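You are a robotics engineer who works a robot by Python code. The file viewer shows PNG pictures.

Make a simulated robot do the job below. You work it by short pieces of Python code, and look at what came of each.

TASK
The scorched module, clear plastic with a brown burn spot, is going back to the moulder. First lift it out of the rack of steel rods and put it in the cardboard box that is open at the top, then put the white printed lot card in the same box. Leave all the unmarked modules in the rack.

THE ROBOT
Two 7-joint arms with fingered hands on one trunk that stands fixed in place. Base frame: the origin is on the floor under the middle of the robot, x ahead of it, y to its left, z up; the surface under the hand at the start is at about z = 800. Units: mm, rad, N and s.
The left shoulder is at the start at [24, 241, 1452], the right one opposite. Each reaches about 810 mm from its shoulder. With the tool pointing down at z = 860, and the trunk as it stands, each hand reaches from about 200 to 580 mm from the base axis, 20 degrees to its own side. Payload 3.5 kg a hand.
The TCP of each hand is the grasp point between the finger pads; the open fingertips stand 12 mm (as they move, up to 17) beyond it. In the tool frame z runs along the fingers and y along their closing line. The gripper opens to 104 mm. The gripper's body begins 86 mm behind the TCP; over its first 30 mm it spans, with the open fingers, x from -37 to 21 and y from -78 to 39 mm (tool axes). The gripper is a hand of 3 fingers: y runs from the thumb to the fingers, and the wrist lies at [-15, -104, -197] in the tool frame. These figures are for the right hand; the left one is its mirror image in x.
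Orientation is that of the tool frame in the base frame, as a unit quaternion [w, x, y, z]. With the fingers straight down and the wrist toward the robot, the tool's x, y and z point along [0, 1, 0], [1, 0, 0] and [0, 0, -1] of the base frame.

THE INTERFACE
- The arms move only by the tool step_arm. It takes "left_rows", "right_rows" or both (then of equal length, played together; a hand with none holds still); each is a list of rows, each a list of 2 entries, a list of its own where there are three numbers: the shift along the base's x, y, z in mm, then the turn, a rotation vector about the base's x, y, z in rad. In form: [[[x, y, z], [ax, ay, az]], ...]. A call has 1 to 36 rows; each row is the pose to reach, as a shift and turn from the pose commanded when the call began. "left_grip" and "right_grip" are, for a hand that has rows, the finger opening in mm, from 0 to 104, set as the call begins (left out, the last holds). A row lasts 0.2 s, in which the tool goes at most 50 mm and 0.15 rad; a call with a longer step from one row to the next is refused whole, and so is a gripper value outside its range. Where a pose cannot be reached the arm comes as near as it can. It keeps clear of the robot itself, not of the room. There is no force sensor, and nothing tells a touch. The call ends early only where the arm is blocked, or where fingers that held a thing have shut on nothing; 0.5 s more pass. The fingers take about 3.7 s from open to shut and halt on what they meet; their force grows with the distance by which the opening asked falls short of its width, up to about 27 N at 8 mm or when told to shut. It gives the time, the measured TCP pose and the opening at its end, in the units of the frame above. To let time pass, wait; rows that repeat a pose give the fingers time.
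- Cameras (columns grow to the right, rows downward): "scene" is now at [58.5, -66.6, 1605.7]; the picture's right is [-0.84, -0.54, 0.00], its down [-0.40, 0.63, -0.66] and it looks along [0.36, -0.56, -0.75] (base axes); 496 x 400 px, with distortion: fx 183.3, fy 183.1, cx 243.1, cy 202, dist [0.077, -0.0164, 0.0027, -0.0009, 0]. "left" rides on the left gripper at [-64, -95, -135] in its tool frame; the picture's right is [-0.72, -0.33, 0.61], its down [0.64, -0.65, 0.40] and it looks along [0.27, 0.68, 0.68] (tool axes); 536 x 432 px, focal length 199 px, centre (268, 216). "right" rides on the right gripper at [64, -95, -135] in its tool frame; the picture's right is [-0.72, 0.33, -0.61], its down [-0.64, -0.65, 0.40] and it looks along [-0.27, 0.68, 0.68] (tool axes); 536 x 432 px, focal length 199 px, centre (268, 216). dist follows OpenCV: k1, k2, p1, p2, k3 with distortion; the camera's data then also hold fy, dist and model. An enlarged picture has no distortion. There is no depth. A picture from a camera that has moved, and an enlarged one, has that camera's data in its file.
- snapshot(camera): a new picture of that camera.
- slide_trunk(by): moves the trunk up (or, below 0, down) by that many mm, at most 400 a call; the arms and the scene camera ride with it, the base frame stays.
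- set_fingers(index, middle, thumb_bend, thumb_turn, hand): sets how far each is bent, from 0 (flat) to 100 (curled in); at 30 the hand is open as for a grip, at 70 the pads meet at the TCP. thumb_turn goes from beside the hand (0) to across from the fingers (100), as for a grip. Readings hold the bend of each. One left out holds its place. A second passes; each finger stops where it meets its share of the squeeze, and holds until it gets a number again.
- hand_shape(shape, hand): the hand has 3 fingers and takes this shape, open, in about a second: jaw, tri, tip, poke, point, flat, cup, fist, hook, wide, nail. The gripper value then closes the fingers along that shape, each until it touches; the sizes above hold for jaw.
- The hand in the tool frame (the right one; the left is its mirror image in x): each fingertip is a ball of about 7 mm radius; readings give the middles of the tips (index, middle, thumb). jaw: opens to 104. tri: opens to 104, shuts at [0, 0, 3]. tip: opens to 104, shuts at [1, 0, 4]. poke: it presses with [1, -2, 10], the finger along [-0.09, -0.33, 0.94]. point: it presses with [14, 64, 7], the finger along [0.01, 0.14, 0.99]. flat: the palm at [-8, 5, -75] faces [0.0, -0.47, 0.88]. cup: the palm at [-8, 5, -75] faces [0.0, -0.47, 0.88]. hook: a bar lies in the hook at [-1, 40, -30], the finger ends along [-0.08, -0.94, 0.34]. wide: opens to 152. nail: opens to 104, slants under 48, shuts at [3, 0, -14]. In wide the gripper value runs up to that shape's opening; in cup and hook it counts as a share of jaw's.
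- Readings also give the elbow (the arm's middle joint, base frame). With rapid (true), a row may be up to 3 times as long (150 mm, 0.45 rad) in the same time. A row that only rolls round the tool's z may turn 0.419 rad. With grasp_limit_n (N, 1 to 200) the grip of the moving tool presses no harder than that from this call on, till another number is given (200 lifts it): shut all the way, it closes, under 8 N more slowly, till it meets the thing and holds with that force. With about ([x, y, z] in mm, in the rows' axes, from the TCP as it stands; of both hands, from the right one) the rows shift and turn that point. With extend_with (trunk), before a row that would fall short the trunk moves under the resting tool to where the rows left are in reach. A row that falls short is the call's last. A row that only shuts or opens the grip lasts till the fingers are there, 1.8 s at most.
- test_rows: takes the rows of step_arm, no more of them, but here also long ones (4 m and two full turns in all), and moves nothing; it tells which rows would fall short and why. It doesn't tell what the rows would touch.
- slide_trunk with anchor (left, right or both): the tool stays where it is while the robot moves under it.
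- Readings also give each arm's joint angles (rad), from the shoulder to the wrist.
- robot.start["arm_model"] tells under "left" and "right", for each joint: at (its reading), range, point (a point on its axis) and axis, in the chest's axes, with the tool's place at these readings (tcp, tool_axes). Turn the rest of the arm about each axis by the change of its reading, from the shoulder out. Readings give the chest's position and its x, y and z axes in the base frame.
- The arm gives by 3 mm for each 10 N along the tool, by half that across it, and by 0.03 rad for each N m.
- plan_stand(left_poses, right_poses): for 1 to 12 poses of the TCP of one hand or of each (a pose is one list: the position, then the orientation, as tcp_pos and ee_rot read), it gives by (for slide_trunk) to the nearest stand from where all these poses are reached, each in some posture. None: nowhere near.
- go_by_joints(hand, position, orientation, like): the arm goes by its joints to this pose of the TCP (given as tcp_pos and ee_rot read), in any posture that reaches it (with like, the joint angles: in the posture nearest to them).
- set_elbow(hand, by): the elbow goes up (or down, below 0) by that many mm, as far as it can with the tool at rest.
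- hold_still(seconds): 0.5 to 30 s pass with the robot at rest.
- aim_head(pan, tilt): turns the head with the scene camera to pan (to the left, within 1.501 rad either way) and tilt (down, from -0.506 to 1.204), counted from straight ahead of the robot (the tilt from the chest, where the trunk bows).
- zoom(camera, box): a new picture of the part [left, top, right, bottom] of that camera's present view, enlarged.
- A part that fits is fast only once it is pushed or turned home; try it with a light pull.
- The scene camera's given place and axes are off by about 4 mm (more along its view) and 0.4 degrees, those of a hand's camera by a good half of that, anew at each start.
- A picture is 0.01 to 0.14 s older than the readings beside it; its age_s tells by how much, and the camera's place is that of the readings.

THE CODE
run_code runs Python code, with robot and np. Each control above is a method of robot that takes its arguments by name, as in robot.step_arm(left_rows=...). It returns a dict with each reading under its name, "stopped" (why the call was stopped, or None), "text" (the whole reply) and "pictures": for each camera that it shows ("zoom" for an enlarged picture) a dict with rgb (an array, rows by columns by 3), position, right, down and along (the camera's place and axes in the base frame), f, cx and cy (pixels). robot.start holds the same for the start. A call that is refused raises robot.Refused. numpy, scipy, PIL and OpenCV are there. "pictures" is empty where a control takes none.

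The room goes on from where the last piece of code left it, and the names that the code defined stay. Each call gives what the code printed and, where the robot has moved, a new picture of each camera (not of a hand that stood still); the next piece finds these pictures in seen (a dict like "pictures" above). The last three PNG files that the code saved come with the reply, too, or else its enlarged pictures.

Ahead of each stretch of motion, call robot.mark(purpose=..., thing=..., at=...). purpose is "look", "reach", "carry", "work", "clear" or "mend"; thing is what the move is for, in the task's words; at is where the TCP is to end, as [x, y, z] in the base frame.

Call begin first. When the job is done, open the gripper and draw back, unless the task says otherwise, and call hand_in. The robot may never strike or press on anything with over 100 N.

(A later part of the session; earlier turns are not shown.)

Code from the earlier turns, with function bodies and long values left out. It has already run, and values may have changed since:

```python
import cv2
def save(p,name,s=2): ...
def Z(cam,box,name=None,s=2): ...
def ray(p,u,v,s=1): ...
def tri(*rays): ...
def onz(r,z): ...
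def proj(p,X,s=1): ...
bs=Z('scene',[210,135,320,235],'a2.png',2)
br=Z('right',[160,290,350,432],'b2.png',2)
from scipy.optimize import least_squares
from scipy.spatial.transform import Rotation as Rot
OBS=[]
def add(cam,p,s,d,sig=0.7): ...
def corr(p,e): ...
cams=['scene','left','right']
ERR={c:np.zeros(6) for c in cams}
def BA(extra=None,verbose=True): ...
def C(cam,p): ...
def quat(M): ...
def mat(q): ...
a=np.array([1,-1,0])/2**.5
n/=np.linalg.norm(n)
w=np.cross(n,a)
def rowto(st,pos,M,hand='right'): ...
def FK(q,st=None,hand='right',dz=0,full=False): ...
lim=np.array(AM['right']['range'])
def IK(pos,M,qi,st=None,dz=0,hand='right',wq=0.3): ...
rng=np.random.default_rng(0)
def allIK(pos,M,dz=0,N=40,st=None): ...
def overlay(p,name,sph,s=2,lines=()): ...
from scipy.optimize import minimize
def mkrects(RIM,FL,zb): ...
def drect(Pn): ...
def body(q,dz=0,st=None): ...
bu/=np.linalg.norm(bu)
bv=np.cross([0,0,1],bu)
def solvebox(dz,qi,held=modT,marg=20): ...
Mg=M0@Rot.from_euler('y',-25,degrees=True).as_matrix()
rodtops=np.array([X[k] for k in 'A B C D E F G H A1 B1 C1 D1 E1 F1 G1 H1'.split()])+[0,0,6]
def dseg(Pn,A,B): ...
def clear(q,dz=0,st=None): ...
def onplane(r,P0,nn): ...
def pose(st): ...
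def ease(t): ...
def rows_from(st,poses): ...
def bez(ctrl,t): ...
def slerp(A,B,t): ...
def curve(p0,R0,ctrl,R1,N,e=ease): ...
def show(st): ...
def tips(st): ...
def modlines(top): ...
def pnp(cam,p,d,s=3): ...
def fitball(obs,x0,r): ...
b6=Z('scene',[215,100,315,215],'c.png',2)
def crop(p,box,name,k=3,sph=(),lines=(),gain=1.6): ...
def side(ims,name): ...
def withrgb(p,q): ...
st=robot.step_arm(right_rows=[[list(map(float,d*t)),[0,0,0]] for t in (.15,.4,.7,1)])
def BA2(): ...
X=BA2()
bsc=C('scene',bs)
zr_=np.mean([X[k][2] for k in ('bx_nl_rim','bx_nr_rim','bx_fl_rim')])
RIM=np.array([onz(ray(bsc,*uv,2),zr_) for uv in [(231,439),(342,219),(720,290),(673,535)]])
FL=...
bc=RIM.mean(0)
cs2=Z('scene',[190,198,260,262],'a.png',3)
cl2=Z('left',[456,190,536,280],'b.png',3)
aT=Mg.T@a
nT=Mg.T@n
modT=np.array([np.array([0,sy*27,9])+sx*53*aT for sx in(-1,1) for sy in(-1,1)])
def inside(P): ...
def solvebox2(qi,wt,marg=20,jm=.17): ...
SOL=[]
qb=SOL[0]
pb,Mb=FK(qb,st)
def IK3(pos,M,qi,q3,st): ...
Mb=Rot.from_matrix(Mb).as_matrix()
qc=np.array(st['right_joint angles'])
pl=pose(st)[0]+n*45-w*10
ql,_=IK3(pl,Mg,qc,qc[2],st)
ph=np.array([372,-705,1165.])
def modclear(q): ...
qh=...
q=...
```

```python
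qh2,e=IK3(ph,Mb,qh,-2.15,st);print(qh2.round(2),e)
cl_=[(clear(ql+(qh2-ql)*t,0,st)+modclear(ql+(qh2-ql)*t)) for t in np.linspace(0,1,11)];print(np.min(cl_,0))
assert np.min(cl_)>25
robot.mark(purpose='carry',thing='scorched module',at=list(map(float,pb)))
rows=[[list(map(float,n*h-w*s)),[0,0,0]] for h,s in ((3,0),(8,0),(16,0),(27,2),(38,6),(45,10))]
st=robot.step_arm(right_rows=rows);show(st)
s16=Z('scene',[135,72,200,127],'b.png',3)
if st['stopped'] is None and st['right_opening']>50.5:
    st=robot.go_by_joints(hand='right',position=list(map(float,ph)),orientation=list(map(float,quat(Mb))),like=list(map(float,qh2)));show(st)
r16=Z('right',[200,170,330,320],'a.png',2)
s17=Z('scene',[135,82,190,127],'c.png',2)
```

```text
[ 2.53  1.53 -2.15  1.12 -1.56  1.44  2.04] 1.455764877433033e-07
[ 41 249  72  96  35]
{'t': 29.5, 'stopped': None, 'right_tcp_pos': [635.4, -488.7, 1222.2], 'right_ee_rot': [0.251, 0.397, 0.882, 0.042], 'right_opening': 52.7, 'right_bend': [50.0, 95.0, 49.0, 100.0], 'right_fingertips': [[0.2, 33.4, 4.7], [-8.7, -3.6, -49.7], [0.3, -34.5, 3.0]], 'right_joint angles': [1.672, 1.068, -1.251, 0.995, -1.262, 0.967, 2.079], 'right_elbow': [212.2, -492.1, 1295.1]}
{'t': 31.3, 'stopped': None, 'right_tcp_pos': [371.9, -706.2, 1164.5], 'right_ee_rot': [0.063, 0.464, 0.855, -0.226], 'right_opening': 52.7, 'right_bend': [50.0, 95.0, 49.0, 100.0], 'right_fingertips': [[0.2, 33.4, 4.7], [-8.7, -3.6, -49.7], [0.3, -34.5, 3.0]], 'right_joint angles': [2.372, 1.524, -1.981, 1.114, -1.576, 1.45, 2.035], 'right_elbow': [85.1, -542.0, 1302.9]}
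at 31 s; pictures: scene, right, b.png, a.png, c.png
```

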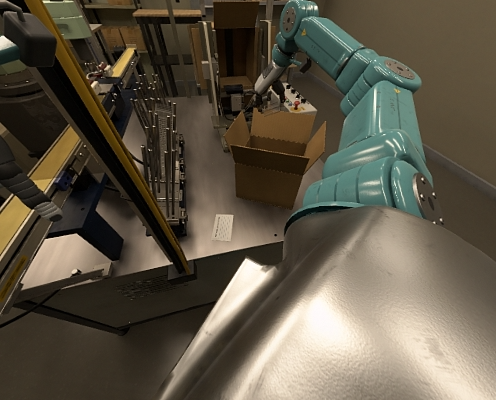

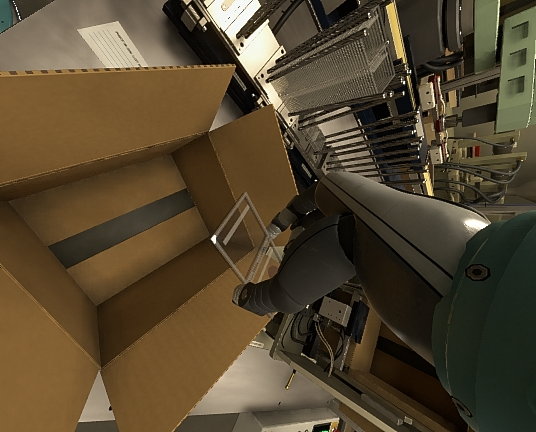

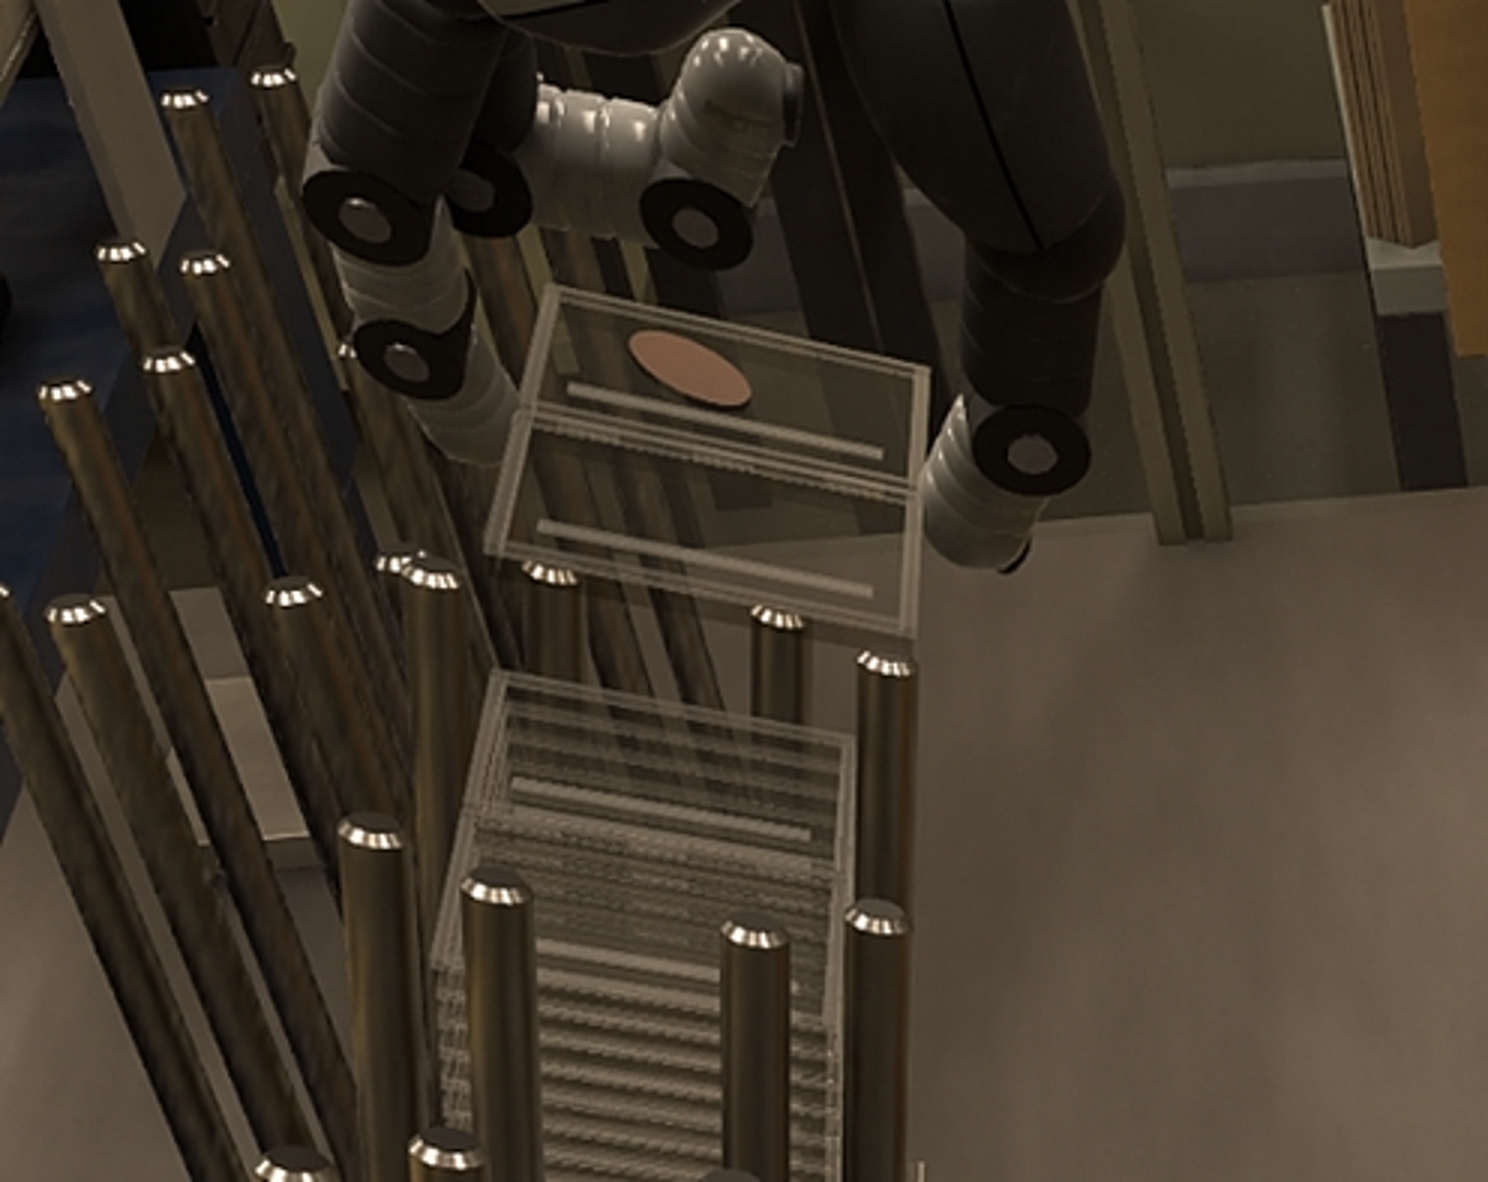

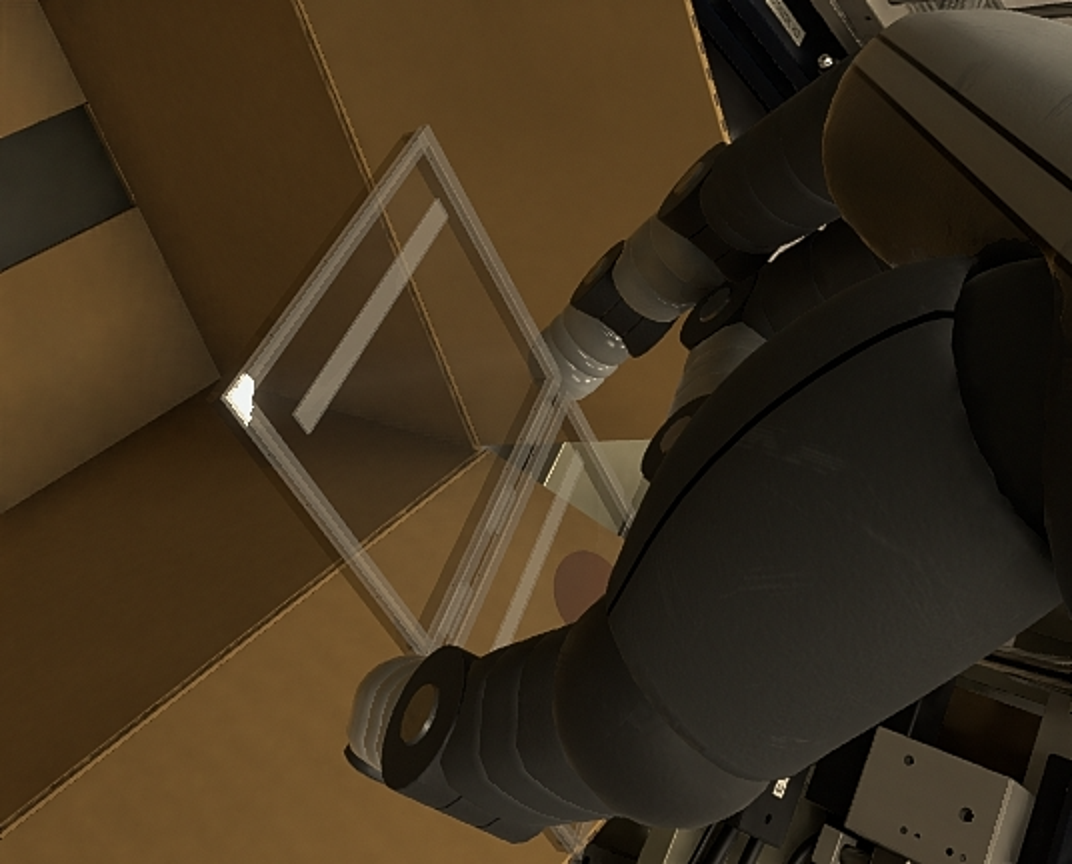

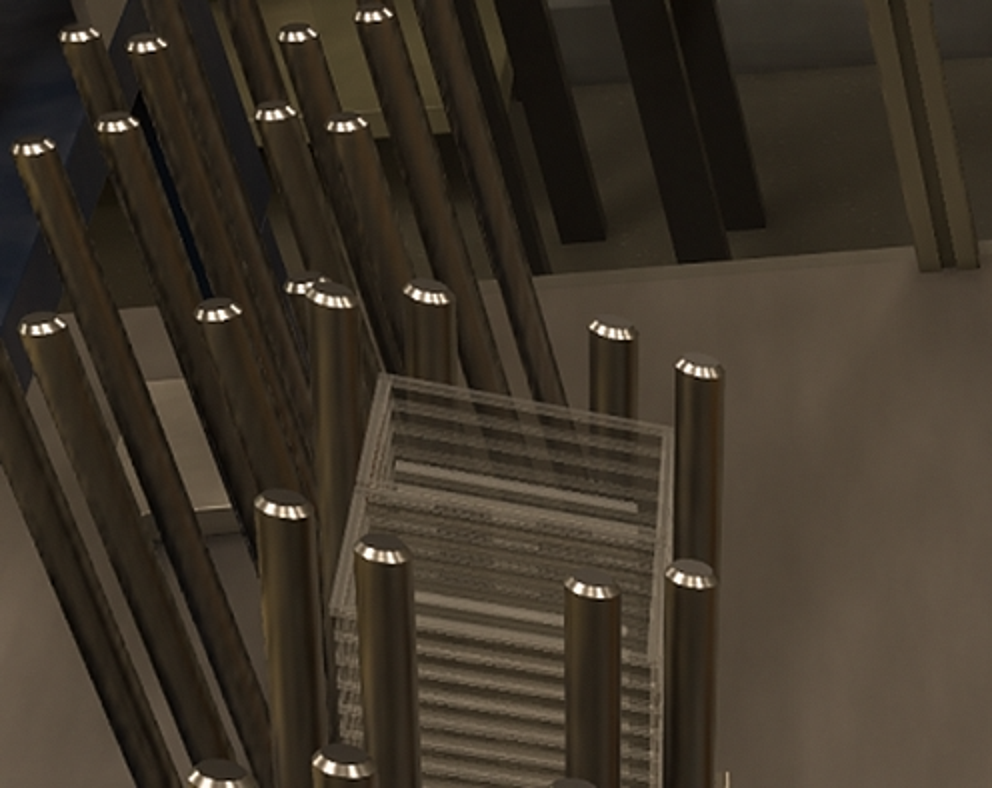

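```python
rb=Z('right',[0,50,310,400]);rbc=C('right',rb)
ln=[(RIM[i],RIM[(i+1)%4]) for i in range(4)]+[(f[0],f[1]) for f in FL[:2]]+[(FL[3][0]*.8+FL[3][1]*.2,FL[3][1])]
RB=RIM.copy();RB[:,2]=806;ln+=[(RB[i],RB[(i+1)%4]) for i in range(4)]
overlay(rbc,'a.png',[],3,ln)
sr=C('right',seen['right']);brc=C('right',br)
print('floor far right',tri(ray(sr,97,306),ray(brc,480,848,2)))
print('nflap_l',tri(ray(sr,235,65),ray(bsc,197,350,2)),'fr rim',tri(ray(sr,101,368),ray(bsc,720,290,2)),'nl rim',tri(ray(sr,209,132),ray(bsc,231,439,2)))
```

```text
floor far right (array([ 241.2, -833.9,  806. ]), [0.2, 0.2])
nflap_l (array([ 421.2, -513.6, 1100.5]), [0.0, 0.0]) fr rim (array([ 241. , -831.7,  998.5]), [0.2, 0.2]) nl rim (array([ 435. , -555.2,  992. ]), [0.2, 0.2])
at 31 s; pictures: a.png
```

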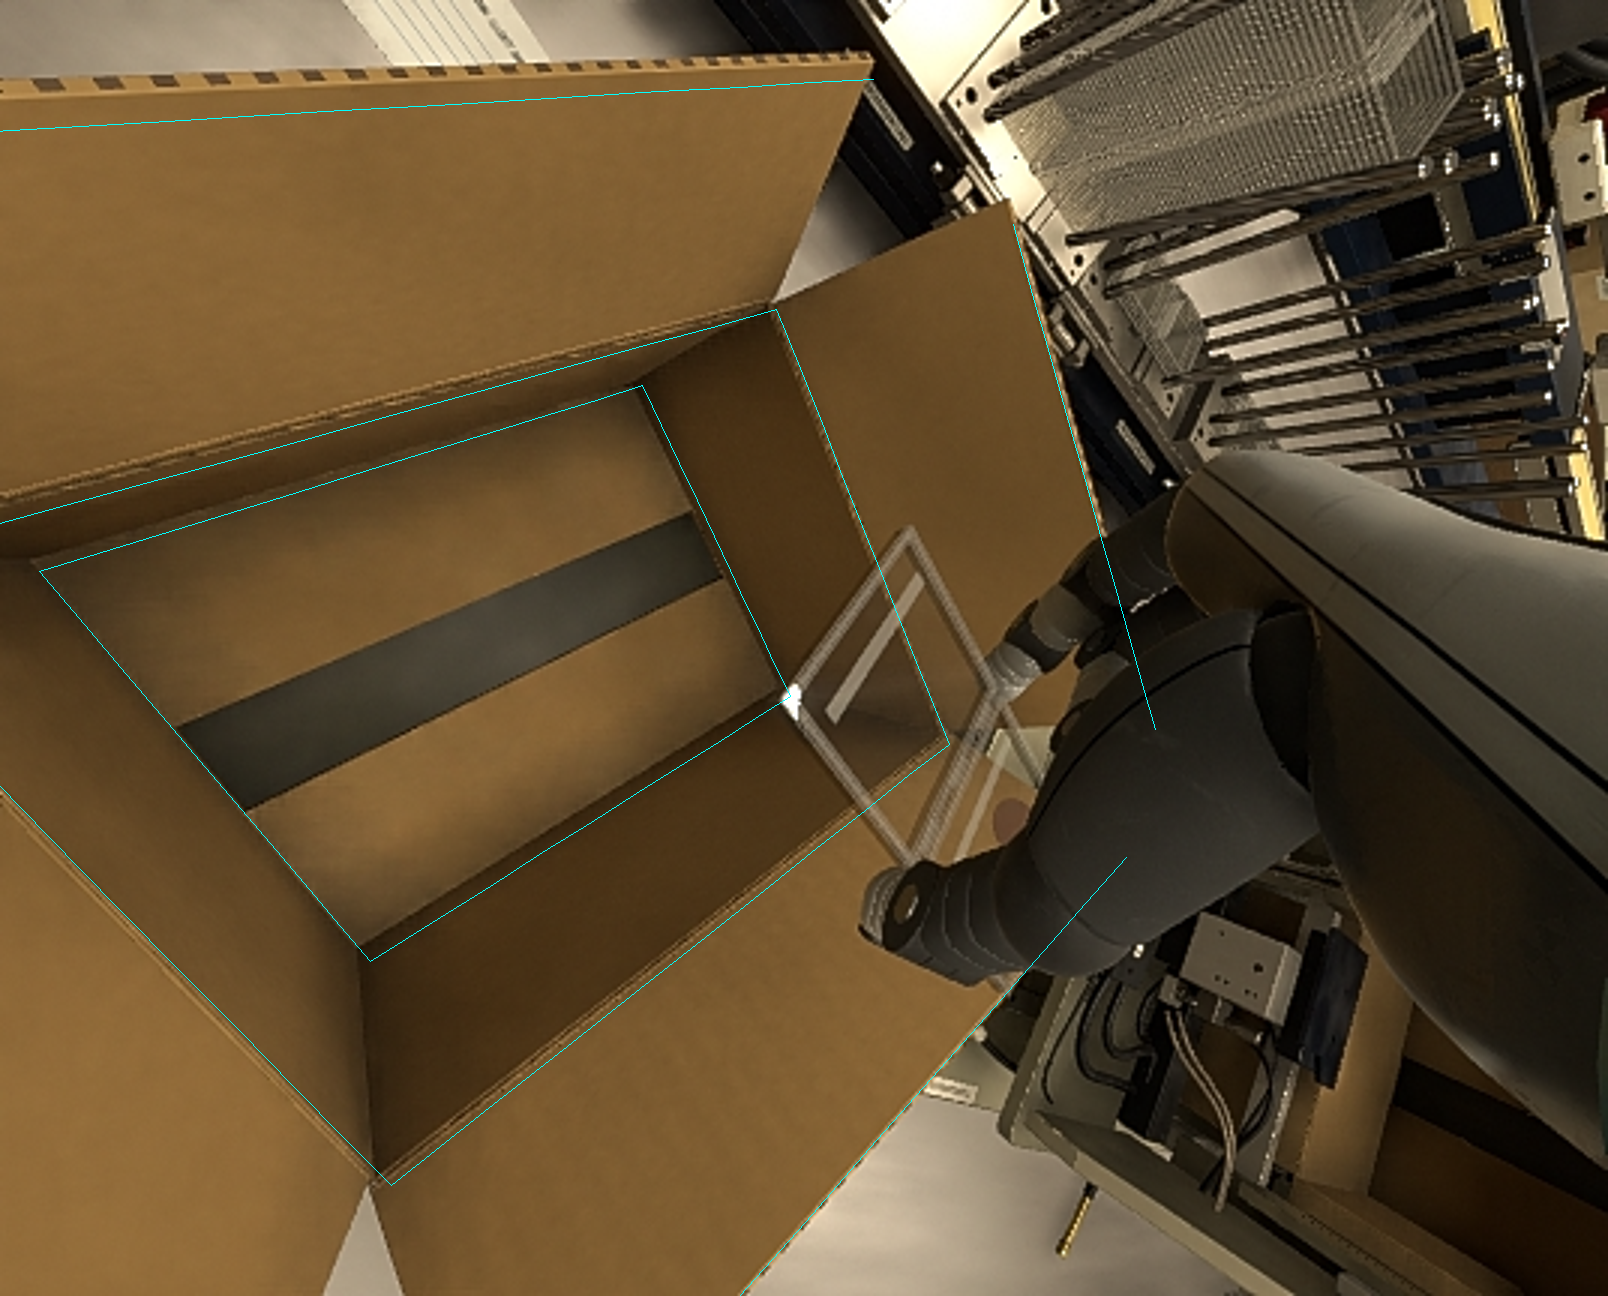

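```python
RIM=np.array([[434,-556,995],[490,-767,995],[241,-833,995],[184,-622,995.]])
FL=[np.array([[474,-548,1100],[531,-758,1100.]]),np.array([[503,-808,1099],[252,-876,1099.]]),np.array([[203,-844,1100],[146,-634,1100.]]),np.array([[172,-581,1101],[421,-514,1101.]])]
rects=mkrects(RIM,FL,800);bc=RIM.mean(0)
for c in ([341,-721,832],[338,-713,832],[333,-713,832],[333,-706,832]):
    print(c,[clear(IK3(np.array(c),Mb,qb,q3,st)[0],0,st)[2] for q3 in (-2.4,-2,-1.6,-1.2)],inside(np.array(c)+modT@Mb.T).min().round(),((np.array(c)+modT@Mb.T-bc)@bv).round())
pb=np.array([336,-714,832.]);pm=pb+(ph-pb)*.14
print([clear(IK3(pm,Mb,qb,q3,st)[0],0,st)[2] for q3 in (-2.4,-2,-1.6,-1.2)])
rows=rows_from(st,curve(*pose(st),[pm],Mb,15))
tx=robot.test_rows(right_rows=rows)['text'];print(tx)
if 'every row' in tx:
    st=robot.step_arm(right_rows=rows);show(st);print(clear(np.array(st['right_joint angles']),0,st))
    s18=Z('scene',[215,90,335,215],'b.png',2)
```

```text
[341, -721, 832] [18, 18, 13, 4] 21.0 [ 15.  28. -88. -75.]
[338, -713, 832] [16, 16, 13, 7] 30.0 [ 24.  36. -79. -67.]
[333, -713, 832] [12, 12, 12, 8] 31.0 [ 25.  38. -78. -66.]
[333, -706, 832] [8, 8, 8, 7] 38.0 [ 32.  44. -71. -59.]
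[24, 24, 24, 24]
every row is in reach
right fingertips at the last pose, as now bent (base frame): [[368.0, -698.0, 865.0], [348.0, -698.0, 928.0], [312.0, -729.0, 888.0]]
{'t': 34.7, 'stopped': None, 'right_tcp_pos': [341.8, -710.4, 878.7], 'right_ee_rot': [0.063, 0.466, 0.855, -0.221], 'right_opening': 52.7, 'right_bend': [50.0, 95.0, 49.0, 100.0], 'right_fingertips': [[0.2, 33.4, 4.7], [-8.7, -3.6, -49.7], [0.3, -34.5, 3.0]], 'right_joint angles': [1.471, 1.429, -2.194, 0.995, -0.731, 0.539, 1.595], 'right_elbow': [107.5, -537.1, 1252.0]}
(331, 306, 23)
at 35 s; pictures: scene, right, b.png
```

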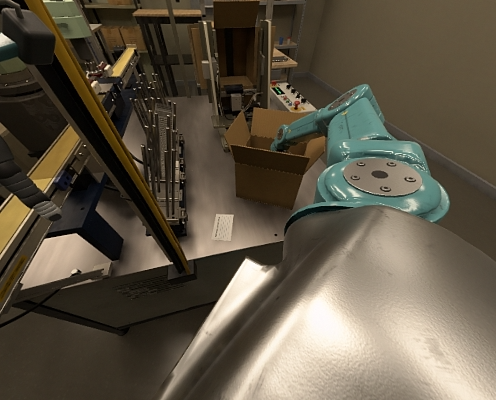

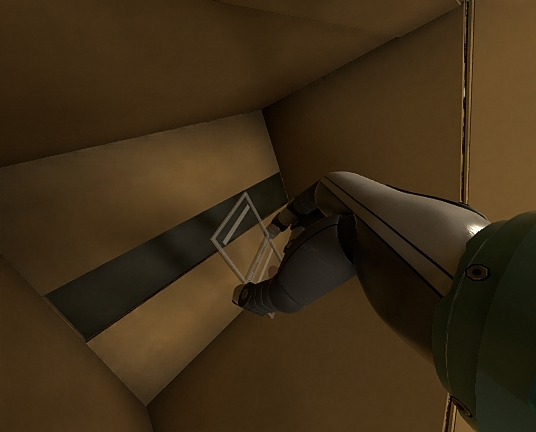

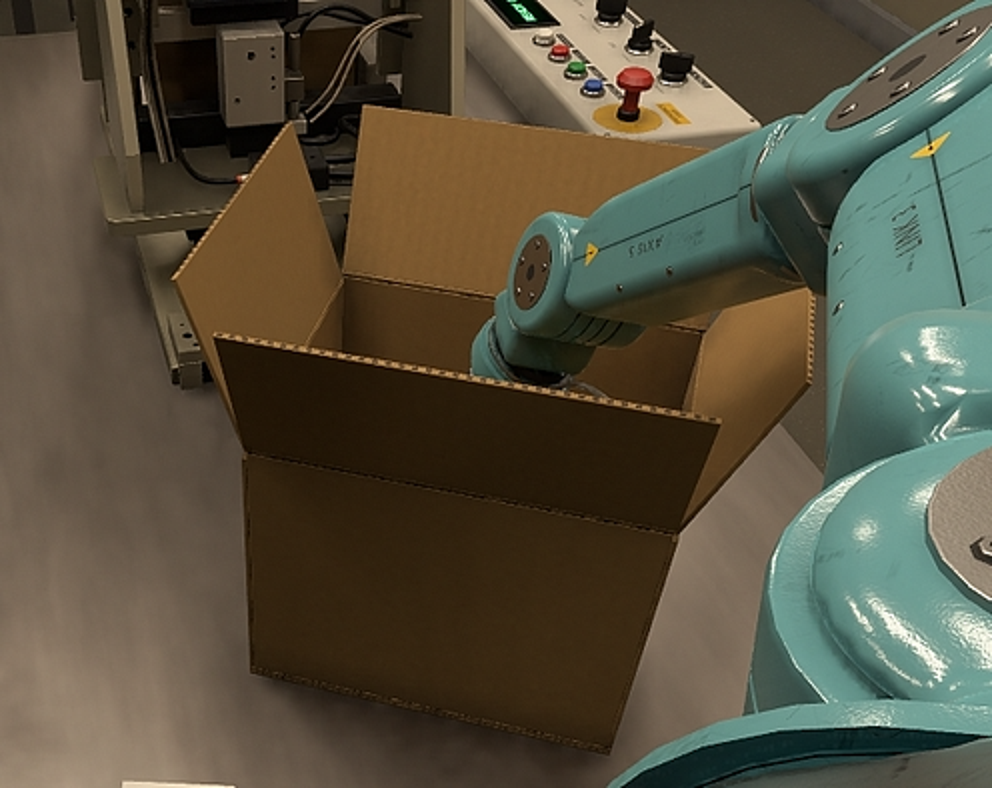

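```python
pb=np.array([339,-716,831.])
st=robot.step_arm(right_rows=rows_from(st,curve(*pose(st),[pb],Mb,6)));show(st);print(clear(np.array(st['right_joint angles']),0,st))
if st['stopped'] is None:
    robot.mark(purpose='clear',thing='scorched module',at=list(map(float,ph)))
    st=robot.step_arm(right_rows=[[[0,0,0],[0,0,0]]],right_grip=66);show(st)
r19=Z('right',[150,150,330,340],'a.png',2)
```

```text
{'t': 36.4, 'stopped': None, 'right_tcp_pos': [339.1, -717.4, 830.1], 'right_ee_rot': [0.066, 0.467, 0.853, -0.223], 'right_opening': 52.7, 'right_bend': [50.0, 95.0, 49.0, 100.0], 'right_fingertips': [[0.2, 33.4, 4.7], [-8.7, -3.6, -49.7], [0.3, -34.5, 3.0]], 'right_joint angles': [1.147, 1.286, -2.063, 0.777, -0.347, 0.517, 1.302], 'right_elbow': [135.9, -522.3, 1215.7]}
(318, 290, 17)
{'t': 37.6, 'stopped': None, 'right_tcp_pos': [338.8, -717.7, 830.6], 'right_ee_rot': [0.066, 0.467, 0.853, -0.223], 'right_opening': 68.2, 'right_bend': [44.0, 93.0, 44.0, 100.0], 'right_fingertips': [[0.6, 39.9, 4.2], [-9.0, -3.5, -48.0], [-0.5, -40.8, 3.5]], 'right_joint angles': [1.148, 1.29, -2.063, 0.778, -0.349, 0.517, 1.302], 'right_elbow': [135.2, -523.0, 1216.6]}
at 38 s; pictures: scene, right, a.png
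```

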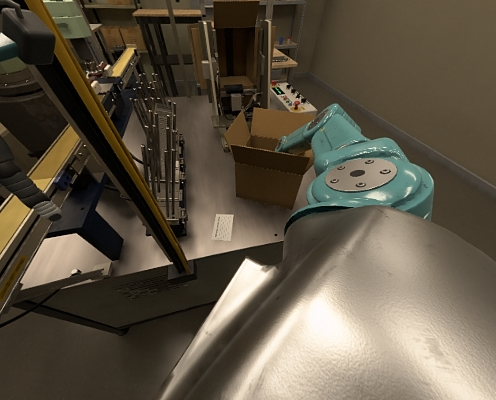

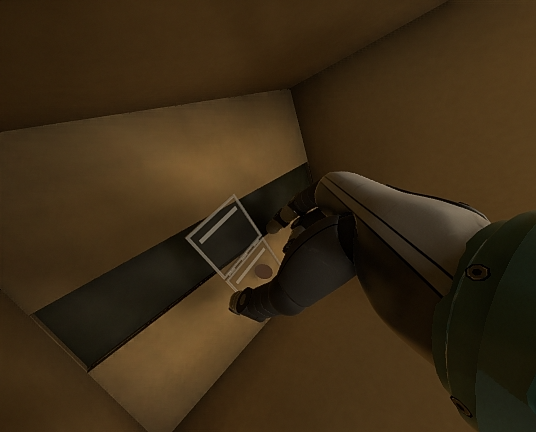

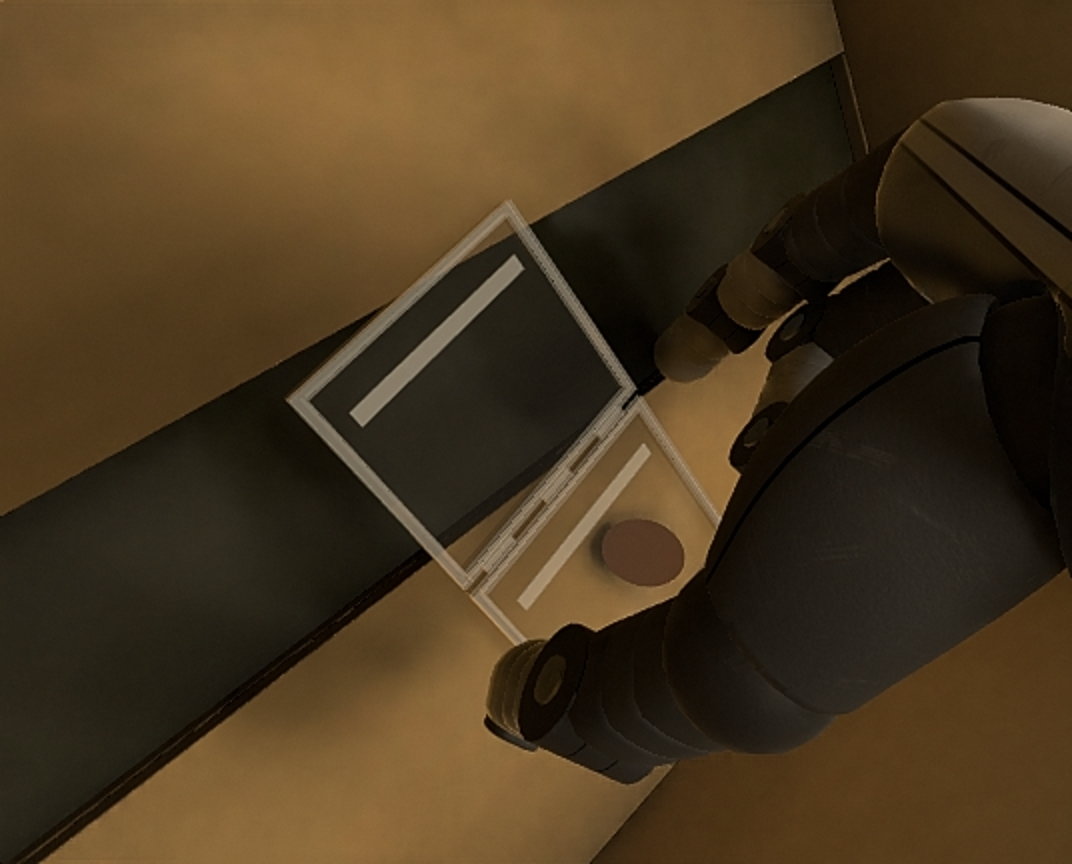

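```python
c2c=C('scene',cs2)
K=np.array([onz(ray(c2c,*uv,3),800.8) for uv in [(482,777),(574,298),(899,314),(842,796)]]);print(K)
E=np.array([onz(ray(c2c,*uv,3),800) for uv in [(55,1147),(700,1012),(1485,853)]]+[onz(ray(C('left',cl2),*uv,3),800) for uv in [(213,1199),(825,1294)]]);print(E,E[:,0]-E[:,1])
kc=K.mean(0);ku=(K[1]+K[2]-K[0]-K[3]);ku/=np.linalg.norm(ku);kv=np.cross([0,0,1],ku);print(kc,ku,kv)
def Rz(d): return Rot.from_euler('z',d,degrees=True).as_matrix()
Md=np.array([-ku,kv,[0,0,-1]]).T@Rot.from_euler('y',-20,degrees=True).as_matrix()
def Mpin(psi,pitch=0): return Rz(psi)@Rot.from_euler('y',pitch,degrees=True).as_matrix()@np.array([[0,-1,0],[0,0,-1],[1,0,0.]]).T
def follow(poses,q,st):
    out=[]
    for p,M in poses:
        q,e=IK(p,M,q,st=st,wq=.3);out.append((q.copy(),e))
    return out
def spline(pts,N,e=ease):
    pts=np.array(pts,float);s=np.r_[0,np.cumsum(np.linalg.norm(np.diff(pts,axis=0),axis=1))]
    from scipy.interpolate import PchipInterpolator
    f=PchipInterpolator(s/s[-1],pts);return [(f(e(t)),e(t)) for t in np.arange(1,N+1)/N]
def trap(t,r=.2):
    v=1/(1-r)
    return v*t*t/(2*r) if t<r else (1-v*(1-t)**2/(2*r) if t>1-r else v*(t-r/2))
p0,R0=pose(st)
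pd0=kc+ku*5+[0,0,30]
way=[p0,[352,-708,960],[362,-685,1095],[366,-610,1160],[368,-520,1165],[370,-435,1120],[378,-400,1000],pd0]
poses=[(p,slerp(R0,Md,ease(np.clip((s-.3)/.6,0,1)))) for p,s in spline(way,30,trap)]
for (p,M),(q,e) in zip(poses,follow(poses,np.array(st['right_joint angles']),st)):
    print(p.round(),q.round(2),round(e,1),FK(q,st,full=True)[2][3].round(),clear(q,0,st))
qd=q
tr=robot.test_rows(right_rows=rows_from(st,poses));print(tr.keys(),tr['text'])
for psi in (-30,-15,0):
    Mp=Mpin(psi);pp=np.array([290,-286,801.])
    ps=curve(np.array([316,-330,810.]),Md,[[300,-310,880],[230,-270,830],pp],Mp,16)
    q,e=follow(ps,qd,st)[-1];print(psi,q.round(2),e,FK(q,st,full=True)[2][[3,5]].round(),np.degrees(np.linalg.norm(Rot.from_matrix(Mp@Md.T).as_rotvec())))
    print(robot.test_rows(right_rows=rows_from(st,poses[1::2]+ps))['text'])
```

```text
[[ 389.2 -309.3  800.8]
 [ 450.9 -419.8  800.8]
 [ 384.  -456.7  800.8]
 [ 322.9 -346.1  800.8]]
[[ 408.4 -201.7  800. ]
 [ 319.3 -291.5  800. ]
 [ 203.4 -406.7  800. ]
 [ 404.8 -208.9  800. ]
 [ 357.9 -255.9  800. ]] [610.1 610.8 610.1 613.7 613.8]
[ 386.75  -382.975  800.8  ] [ 0.486 -0.874  0.   ] [ 0.874  0.486 -0.   ]
[ 339. -718.  834.] [ 1.17  1.3  -2.06  0.8  -0.39  0.52  1.33] 0.0 [ 133. -525. 1219.] (322, 292, 17)
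[ 340. -717.  842.] [ 1.2   1.33 -2.06  0.84 -0.47  0.52  1.39] 0.0 [ 128. -528. 1226.] (328, 295, 18)
[ 342. -717.  857.] [ 1.26  1.37 -2.05  0.89 -0.6   0.53  1.48] 0.0 [ 120. -532. 1236.] (336, 300, 20)
[ 344. -715.  878.] [ 1.35  1.43 -2.05  0.97 -0.76  0.56  1.6 ] 0.0 [ 109. -536. 1247.] (332, 306, 26)
[ 347. -713.  904.] [ 1.44  1.49 -2.01  1.05 -0.96  0.61  1.74] 0.0 [  94. -539. 1257.] (322, 314, 35)
[ 350. -710.  936.] [ 1.5   1.55 -1.93  1.12 -1.15  0.71  1.86] 0.0 [  78. -542. 1265.] (309, 321, 45)
[ 353. -707.  971.] [ 1.54  1.6  -1.82  1.19 -1.28  0.82  1.96] 0.0 [  65. -543. 1270.] (295, 328, 47)
[ 356. -703. 1008.] [ 1.55  1.63 -1.69  1.25 -1.38  0.94  2.02] 0.0 [  56. -544. 1275.] (280, 332, 43)
[ 359. -697. 1044.] [ 1.49  1.65 -1.51  1.29 -1.44  1.06  2.07] 0.0 [  51. -544. 1281.] (265, 334, 45)
[ 361. -690. 1078.] [ 1.47  1.66 -1.37  1.32 -1.48  1.16  2.11] 0.0 [  49. -544. 1285.] (254, 335, 54)
[ 363. -679. 1107.] [ 1.49  1.66 -1.3   1.37 -1.52  1.26  2.16] 0.0 [  47. -544. 1287.] (242, 335, 60)
[ 364. -654. 1137.] [ 1.52  1.68 -1.22  1.47 -1.56  1.34  2.26] 0.0 [  43. -544. 1290.] (224, 337, 63)
[ 366. -622. 1157.] [ 1.53  1.69 -1.18  1.59 -1.57  1.39  2.37] 0.0 [  37. -543. 1291.] (204, 339, 63)
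[ 367. -590. 1162.] [ 1.54  1.72 -1.17  1.72 -1.57  1.38  2.48] 0.0 [  30. -543. 1292.] (180, 316, 46)
[ 367. -553. 1164.] [ 1.54  1.73 -1.17  1.85 -1.57  1.36  2.61] 0.0 [  25. -543. 1293.] (154, 280, 31)
[ 368. -518. 1165.] [ 1.55  1.74 -1.16  1.98 -1.59  1.33  2.74] 0.0 [  22. -542. 1293.] (127, 246, 38)
[ 369. -482. 1155.] [ 1.53  1.75 -1.18  2.1  -1.63  1.28  2.87] 0.0 [  21. -542. 1293.] (108, 212, 57)
[ 369. -449. 1135.] [ 2.08  1.74 -1.74  2.22 -1.75  1.3   2.99] 0.0 [  27. -543. 1265.] (82, 181, 63)
[ 370. -430. 1112.] [ 2.93  1.92 -2.5   2.29 -1.92  1.48  2.99] 0.0 [  44. -530. 1190.] (68, 162, 71)
[ 372. -417. 1081.] [ 2.88  2.   -2.56  2.33 -2.02  1.41  2.99] 2.6 [  33. -522. 1166.] (69, 152, 82)
[ 375. -407. 1044.] [ 2.72  2.03 -2.56  2.35 -2.11  1.25  2.99] 9.4 [  11. -518. 1162.] (77, 147, 94)
[ 378. -401. 1007.] [ 2.56  2.03 -2.56  2.32 -2.17  1.06  2.99] 19.3 [  -7. -518. 1170.] (89, 148, 92)
[ 380. -397.  972.] [ 2.41  2.   -2.56  2.28 -2.2   0.87  2.99] 31.7 [ -17. -521. 1185.] (102, 151, 83)
[ 382. -393.  937.] [ 2.27  1.94 -2.56  2.21 -2.19  0.68  2.99] 47.3 [ -14. -528. 1205.] (114, 157, 71)
[ 384. -390.  905.] [ 2.14  1.82 -2.56  2.11 -2.14  0.5   2.99] 62.9 [   7. -537. 1231.] (123, 163, 49)
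[ 386. -389.  878.] [ 1.99  1.64 -2.56  1.97 -2.03  0.3   2.99] 74.5 [  51. -543. 1255.] (127, 168, 28)
[ 387. -388.  858.] [-0.29  0.87 -0.03  2.03 -2.61  0.82  2.99] 0.0 [   5. -471. 1087.] (102, 122, 108)
[ 388. -387.  843.] [-0.27  0.84 -0.05  1.99 -2.63  0.79  2.97] 0.0 [   5. -465. 1080.] (105, 122, 114)
[ 389. -387.  834.] [-0.26  0.84 -0.08  1.96 -2.64  0.76  2.97] 0.0 [   7. -463. 1078.] (107, 122, 117)
[ 389. -387.  831.] [-0.26  0.83 -0.08  1.95 -2.64  0.76  2.97] 0.0 [   7. -463. 1077.] (107, 122, 118)
dict_keys(['stopped', 'text', 'every row is in reach', 'right fingertips at the last pose, as now bent (base frame)', 'pictures']) every row is in reach
right fingertips at the last pose, as now bent (base frame): [[424.0, -368.0, 828.0], [381.0, -382.0, 880.0], [353.0, -408.0, 829.0]]
-30 [-0.62 -0.39  0.27  1.82 -2.85  0.07 -0.35] 50.19010207352749 [[-113. -133. 1046.]
 [  98. -218.  882.]] 126.5121513330283
right hand would fall short: row 19, 20, 21, 22, 23, 24, 25, 26, 27, 28, 29, 30, 31 (row 19: the arm would meet the robot's body; short by 8.0 mm and 0.105 rad; another posture of the arm reaches the last pose; with extend_with the robot looks for a place from which the rows are in reach)
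right fingertips at the last pose, as now bent (base frame): [[293.0, -288.0, 762.0], [252.0, -254.0, 806.0], [292.0, -287.0, 843.0]]
-15 [-0.66 -0.38  0.24  1.93 -2.85  0.23 -0.47] 1.2173714175116873e-06 [[-121. -136. 1050.]
 [ 103. -220.  906.]] 135.95623558071708
right hand would fall short: row 19, 20, 21, 22, 23, 24, 25, 26, 27, 28, 29, 30, 31 (row 19: the arm would meet the robot's body; short by 5.0 mm and 0.07 rad; another posture of the arm reaches the last pose; with extend_with the robot looks for a place from which the rows are in reach)
right fingertips at the last pose, as now bent (base frame): [[293.0, -287.0, 762.0], [245.0, -264.0, 806.0], [292.0, -286.0, 843.0]]
0 [-0.72  0.04  0.07  1.93 -2.85  0.22 -0.23] 2.0494260280122703e-06 [[-148. -255. 1048.]
 [  93. -271.  906.]] 145.86454488917232
right hand would fall short: row 20, 21, 22, 23, 24, 25, 26, 27, 28, 29, 30, 31 (row 20: the arm would meet the robot's body; short by 8.0 mm and 0.157 rad; another posture of the arm reaches the last pose; with extend_with the robot looks for a place from which the rows are in reach)
right fingertips at the last pose, as now bent (base frame): [[294.0, -286.0, 762.0], [241.0, -276.0, 806.0], [292.0, -285.0, 843.0]]
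at 38 s; pictures: scene
```

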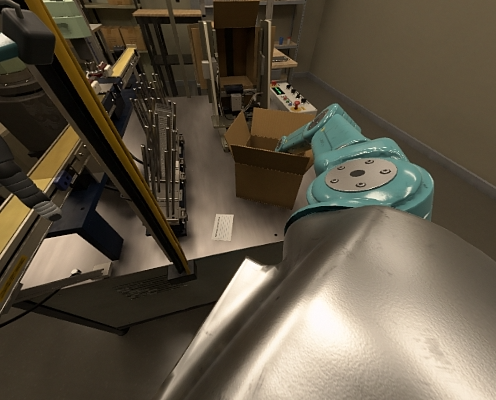

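```python
def sweep(p,M,q3s,st,dz=0):
    for q3 in q3s:
        got=None
        for k in range(25):
            qi=rng.uniform(lim[:,0],lim[:,1]);qi[1]=rng.uniform(0,1.4);qi[0]=rng.uniform(-.8,1.5)
            q,e=IK3(p-[0,0,dz],M,qi,q3,st);q=(q+np.pi)%(2*np.pi)-np.pi
            if e<.1 and q[3]>0.2 and -.4<q[1]<1.9 and -1.2<q[0]<3:
                if q[5]<0: q[4]+=np.pi;q[5]*=-1;q[6]+=np.pi;q=(q+np.pi)%(2*np.pi)-np.pi
                got=q;break
        if got is not None: pts=FK(q,st,dz=dz,full=True)[2];print('    ',q.round(2),pts[3].round(),pts[5].round(),clear(q,dz,st))
for psi in (-20,0,20):
    print('pinch',psi);sweep(np.array([270,-306,801.]),Mpin(psi),(0.3,0,-.3,-.6,-.9,-1.3),st)
def Mdown(yh,lean=0,pitch=0): return Rz(yh)@mat([0,.70711,.70711,0])@Rot.from_euler('x',pitch,degrees=True).as_matrix()@Rot.from_euler('y',-lean,degrees=True).as_matrix()
for yh,lean,pit in ((29,0,0),(60,0,0),(90,15,0),(135,0,-25),(160,0,-25),(180,0,-25)):
    M=Mdown(yh,lean,pit);print('drag',yh,lean,pit,M[:,1].round(2),M[:,2].round(2));sweep(kc+[0,0,10]+(M[:,1]*59 if pit else 0),M,(0,-.5,-1.0,-1.5),st)
```

```text
pinch -20
     [-0.73 -0.07  0.    1.94  2.24  0.34  1.01] [-150. -219. 1050.] [  90. -224.  905.] (235, 137, 272)
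     [-0.67  0.3  -0.3   1.94  2.08  0.69  1.47] [-131. -322. 1048.] [  90. -224.  905.] (235, 137, 272)
     [-0.53  0.58 -0.6   1.94  2.13  0.97  1.7 ] [ -81. -392. 1050.] [  90. -224.  905.] (235, 137, 260)
     [-0.33  0.75 -0.9   1.94  2.21  1.18  1.86] [ -29. -429. 1055.] [  90. -224.  905.] (235, 137, 197)
     [-0.03  0.86 -1.3   1.94  2.32  1.37  2.03] [  33. -450. 1061.] [  90. -224.  905.] (235, 137, 135)
pinch 0
     [-0.73 -0.16  0.3   1.93 -2.11  0.38 -1.11] [-149. -201. 1051.] [  73. -291.  905.] (234, 136, 237)
     [-0.78  0.22  0.    1.93  2.85  0.16  0.5 ] [-157. -306. 1065.] [  73. -291.  905.] (234, 136, 237)
     [-0.73  0.57 -0.3   1.93  2.07  0.44  1.55] [-119. -397. 1080.] [  73. -291.  905.] (234, 136, 237)
     [-0.58  0.81 -0.6   1.93  2.04  0.69  1.8 ] [ -68. -448. 1090.] [  73. -291.  905.] (234, 136, 215)
     [-0.38  0.95 -0.9   1.93  2.07  0.87  1.93] [ -22. -473. 1096.] [  73. -291.  905.] (234, 136, 162)
     [-0.07  1.03 -1.3   1.93  2.12  1.04  2.05] [  29. -486. 1102.] [  73. -291.  905.] (234, 136, 113)
pinch 20
     [-0.72  0.12  0.3   1.86 -1.75  0.57 -1.4 ] [-148. -285. 1051.] [  79. -359.  905.] (234, 135, 185)
     [-0.78  0.49  0.    1.86 -1.56  0.16 -1.3 ] [-135. -384. 1084.] [  79. -359.  905.] (234, 135, 185)
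     [-0.72  0.81 -0.3   1.86  1.58  0.18  2.07] [ -88. -453. 1110.] [  79. -359.  905.] (234, 135, 184)
     [-0.57  1.   -0.6   1.86  1.69  0.42  2.12] [ -40. -486. 1124.] [  79. -359.  905.] (234, 135, 174)
     [-0.37  1.11 -0.9   1.86  1.75  0.57  2.17] [  -3. -501. 1132.] [  79. -359.  905.] (234, 135, 135)
     [-0.06  1.18 -1.3   1.86  1.81  0.72  2.22] [  36. -509. 1138.] [  79. -359.  905.] (234, 135, 99)
drag 29 0 0 [0.87 0.48 0.  ] [ 0.  0. -1.]
     [-0.14  0.78  0.    1.7  -2.06  0.87  2.59] [  28. -453. 1063.] [ 303. -447. 1008.] (116, 126, 72)
     [ 0.02  1.14 -0.5   1.7  -1.93  0.5   2.86] [  64. -510. 1141.] [ 303. -447. 1008.] (116, 126, 40)
     [ 0.37  1.28 -1.    1.7  -1.94  0.32  3.03] [  94. -523. 1178.] [ 303. -447. 1008.] (116, 126, 26)
     [ 0.77  1.31 -1.5   1.7  -2.03  0.2  -3.06] [ 115. -525. 1201.] [ 303. -447. 1008.] (116, 126, 25)
drag 60 0 0 [0.5  0.87 0.  ] [ 0.  0. -1.]
     [ 0.07  0.73  0.    1.46 -1.8   1.23  1.89] [  74. -442. 1054.] [ 348. -481. 1008.] (117, 105, 31)
     [ 0.2   1.05 -0.5   1.46 -1.43  0.88  1.9 ] [  92. -495. 1121.] [ 348. -481. 1008.] (117, 105, 31)
     [ 0.5   1.19 -1.    1.46 -1.16  0.68  1.82] [ 116. -512. 1163.] [ 348. -481. 1008.] (117, 105, 13)
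     [ 0.86  1.23 -1.5   1.46 -0.9   0.56  1.7 ] [ 138. -516. 1191.] [ 348. -481. 1008.] (117, 105, 7)
drag 90 15 0 [0. 1. 0.] [ 0.26 -0.   -0.97]
     [ 0.09  0.73  0.    1.42 -1.72  1.35  1.27] [  78. -441. 1054.] [ 350. -487. 1005.] (139, 99, 25)
     [ 0.21  1.04 -0.5   1.42 -1.33  1.    1.25] [  94. -493. 1119.] [ 350. -487. 1005.] (139, 99, 25)
     [ 0.5   1.18 -1.    1.42 -1.05  0.81  1.16] [ 118. -510. 1160.] [ 350. -487. 1005.] (139, 99, 11)
     [ 0.86  1.22 -1.5   1.42 -0.8   0.7   1.03] [ 140. -514. 1189.] [ 350. -487. 1005.] (138, 99, 4)
drag 135 0 -25 [-0.64  0.64  0.42] [-0.3   0.3  -0.91]
     [ 0.82  0.4   0.    0.41 -2.39  2.21  0.47] [ 256. -357. 1094.] [ 486. -460.  970.] (75, 115, 27)
     [ 0.85  0.49 -0.5   0.41 -1.87  2.12  0.53] [ 255. -371. 1101.] [ 486. -460.  970.] (75, 115, 27)
     [ 0.92  0.56 -1.    0.41 -1.4   2.02  0.54] [ 258. -380. 1112.] [ 486. -460.  970.] (75, 115, 27)
     [ 1.02  0.58 -1.5   0.41 -0.97  1.93  0.5 ] [ 264. -383. 1124.] [ 486. -460.  970.] (75, 115, 27)
drag 160 0 -25 [-0.85  0.31  0.42] [-0.4   0.14 -0.91]
     [ 0.89  0.3   0.    0.34 -2.87  2.26  0.05] [ 275. -331. 1102.] [ 509. -411.  970.] (25, 111, 60)
     [ 0.9   0.38 -0.5   0.34 -2.32  2.22  0.15] [ 274. -340. 1105.] [ 509. -411.  970.] (25, 120, 61)
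     [ 0.96  0.44 -1.    0.34 -1.82  2.14  0.19] [ 277. -347. 1113.] [ 509. -411.  970.] (25, 123, 60)
     [ 1.04  0.46 -1.5   0.34 -1.35  2.06  0.19] [ 281. -349. 1121.] [ 509. -411.  970.] (25, 123, 60)
drag 180 0 -25 [-0.91  0.    0.42] [-0.42  0.   -0.91]
     [ 0.77  0.23  0.    0.59  3.07  2.36 -0.28] [ 257. -311. 1072.] [ 511. -368.  970.] (3, 94, 102)
     [ 0.81  0.37 -0.5   0.59 -2.58  2.32 -0.07] [ 257. -337. 1083.] [ 511. -368.  970.] (3, 109, 102)
     [ 0.9   0.46 -1.    0.59 -2.04  2.21  0.05] [ 264. -354. 1101.] [ 511. -368.  970.] (3, 109, 102)
     [ 1.04  0.5  -1.5   0.58 -1.59  2.08  0.09] [ 276. -361. 1122.] [ 511. -368.  970.] (3, 109, 102)
at 38 s; pictures: none, as the robot has not moved
```

```python
Md=Mdown(62,32)
tipT=np.array([0,0,6.])
pd0=kc+ku*6+[0,0,7+16]-Md@tipT
way=[p0,[352,-708,960],[362,-685,1095],[364,-610,1165],[360,-520,1170],[356,-440,1120],[368,-400,1000],pd0]
poses=[(p,slerp(R0,Md,ease(np.clip((s-.3)/.6,0,1)))) for p,s in spline(way,30,trap)]
def swivel_clear(p,M,q):
    out=[]
    for q3 in (-2,-1.2,-.6,-.2):
        qq=q.copy();qq[0]+=q[2]-q3
        qq,e=IK3(p,M,qq,q3,st);out.append(clear(qq,0,st)[2] if e<1 else None)
    return out
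for (p,M),(q,e) in zip(poses,follow(poses,np.array(st['right_joint angles']),st)):
    print(p.round(),q.round(2),round(e,1),FK(q,st,full=True)[2][3].round(),clear(q,0,st),swivel_clear(p,M,q))
qd=q
print(robot.test_rows(right_rows=rows_from(st,poses))['text'])
```

```text
[ 339. -718.  834.] [ 1.17  1.3  -2.06  0.8  -0.39  0.52  1.33] 0.0 [ 133. -525. 1219.] (322, 292, 17) [17, 8, -6, -17]
[ 340. -717.  842.] [ 1.2   1.33 -2.06  0.84 -0.47  0.52  1.39] 0.0 [ 128. -528. 1226.] (328, 295, 18) [18, 14, 0, -12]
[ 342. -717.  857.] [ 1.27  1.37 -2.06  0.9  -0.59  0.53  1.48] 0.0 [ 120. -532. 1236.] (336, 300, 20) [20, 20, 7, -4]
[ 344. -715.  878.] [ 1.36  1.43 -2.06  0.97 -0.76  0.56  1.6 ] 0.0 [ 109. -536. 1247.] (332, 306, 26) [26, 26, 22, 7]
[ 347. -713.  904.] [ 1.45  1.49 -2.02  1.05 -0.96  0.62  1.74] 0.0 [  94. -539. 1257.] (322, 314, 35) [35, 35, 35, 30]
[ 350. -710.  937.] [ 1.52  1.55 -1.94  1.13 -1.15  0.71  1.87] 0.0 [  78. -542. 1265.] (309, 322, 45) [45, 45, 45, 45]
[ 353. -707.  972.] [ 1.56  1.6  -1.83  1.19 -1.29  0.83  1.96] 0.0 [  64. -543. 1270.] (294, 328, 46) [46, 46, 46, None]
[ 356. -703. 1009.] [ 1.58  1.64 -1.71  1.25 -1.38  0.95  2.02] 0.0 [  56. -544. 1275.] (279, 332, 42) [42, 42, 42, None]
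[ 359. -697. 1046.] [ 1.53  1.65 -1.54  1.29 -1.45  1.06  2.07] 0.0 [  51. -544. 1280.] (265, 334, 45) [45, 45, 45, None]
[ 361. -690. 1079.] [ 1.5   1.66 -1.39  1.32 -1.49  1.17  2.12] 0.0 [  49. -544. 1284.] (253, 335, 54) [54, 54, 54, None]
[ 363. -678. 1109.] [ 1.52  1.67 -1.31  1.37 -1.53  1.26  2.16] 0.0 [  47. -544. 1287.] (241, 336, 61) [61, 61, 61, None]
[ 363. -654. 1140.] [ 1.55  1.68 -1.24  1.47 -1.55  1.35  2.23] 0.0 [  41. -544. 1289.] (225, 338, 66) [66, 66, 66, None]
[ 364. -622. 1162.] [ 1.56  1.7  -1.19  1.59 -1.54  1.39  2.3 ] 0.0 [  34. -543. 1291.] (206, 341, 67) [67, 67, 67, None]
[ 364. -590. 1167.] [ 1.57  1.74 -1.19  1.72 -1.52  1.37  2.36] 0.0 [  23. -543. 1292.] (183, 314, 46) [46, 46, 46, None]
[ 362. -553. 1169.] [ 1.58  1.78 -1.19  1.86 -1.5   1.33  2.42] 0.0 [  12. -541. 1292.] (155, 278, 36) [36, 36, 36, None]
[ 360. -518. 1170.] [ 1.59  1.81 -1.2   1.99 -1.48  1.28  2.47] 0.0 [   3. -540. 1292.] (132, 242, 50) [50, 50, None, None]
[ 358. -483. 1158.] [ 1.59  1.84 -1.24  2.12 -1.49  1.19  2.51] 0.0 [  -8. -539. 1292.] (114, 208, 57) [57, 57, None, None]
[ 356. -453. 1135.] [ 1.49  1.89 -1.25  2.24 -1.52  1.02  2.53] 0.0 [ -19. -536. 1299.] (94, 179, 49) [49, 49, None, None]
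[ 356. -433. 1109.] [ 1.41  1.91 -1.31  2.3  -1.57  0.86  2.51] 0.0 [ -25. -534. 1304.] (86, 160, 51) [51, 51, None, None]
[ 359. -419. 1078.] [ 1.32  1.91 -1.37  2.33 -1.66  0.68  2.49] 0.0 [ -22. -534. 1309.] (84, 146, 64) [64, 64, None, None]
[ 363. -408. 1042.] [ 1.21  1.88 -1.44  2.32 -1.79  0.51  2.51] 0.0 [ -10. -537. 1310.] (85, 133, 84) [84, 84, None, None]
[ 367. -401. 1005.] [ 1.15  1.82 -1.53  2.28 -1.94  0.37  2.56] 0.0 [   6. -540. 1302.] (88, 124, 91) [91, 91, 91, None]
[ 371. -396.  971.] [ 1.1   1.75 -1.62  2.22 -2.14  0.26  2.67] 0.0 [  24. -543. 1292.] (92, 119, 73) [73, 73, 73, None]
[ 375. -392.  936.] [ 1.14  1.67 -1.76  2.15 -2.46  0.18  2.93] 0.0 [  43. -544. 1275.] (97, 114, 64) [64, 64, 64, None]
[ 378. -390.  904.] [ 1.89  1.62 -2.56  2.07 -2.57  0.15  2.99] 5.4 [  53. -543. 1256.] (103, 114, 56) [57, 57, 58, 59]
[ 381. -388.  877.] [-0.28  1.44 -0.4   2.   -2.65  0.16  2.99] 0.0 [  54. -539. 1223.] (106, 110, 47) [48, 48, 47, 48]
[ 384. -387.  856.] [-0.11  1.39 -0.59  1.93 -2.66  0.15  2.96] 0.0 [  57. -534. 1205.] (113, 109, 42) [42, 41, 42, 54]
[ 385. -387.  841.] [-0.05  1.34 -0.66  1.88 -2.64  0.14  2.91] 0.0 [  59. -531. 1192.] (120, 109, 40) [38, 37, 41, 63]
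[ 387. -387.  832.] [-0.02  1.32 -0.69  1.85 -2.63  0.13  2.88] 0.0 [  60. -528. 1184.] (125, 109, 40) [35, 35, 43, 69]
[ 387. -387.  829.] [-0.01  1.31 -0.71  1.84 -2.63  0.13  2.88] 0.0 [  61. -527. 1182.] (126, 109, 40) [35, 35, 43, 72]
every row is in reach
right fingertips at the last pose, as now bent (base frame): [[407.0, -352.0, 826.0], [369.0, -381.0, 875.0], [369.0, -423.0, 827.0]]
at 38 s; pictures: scene
```

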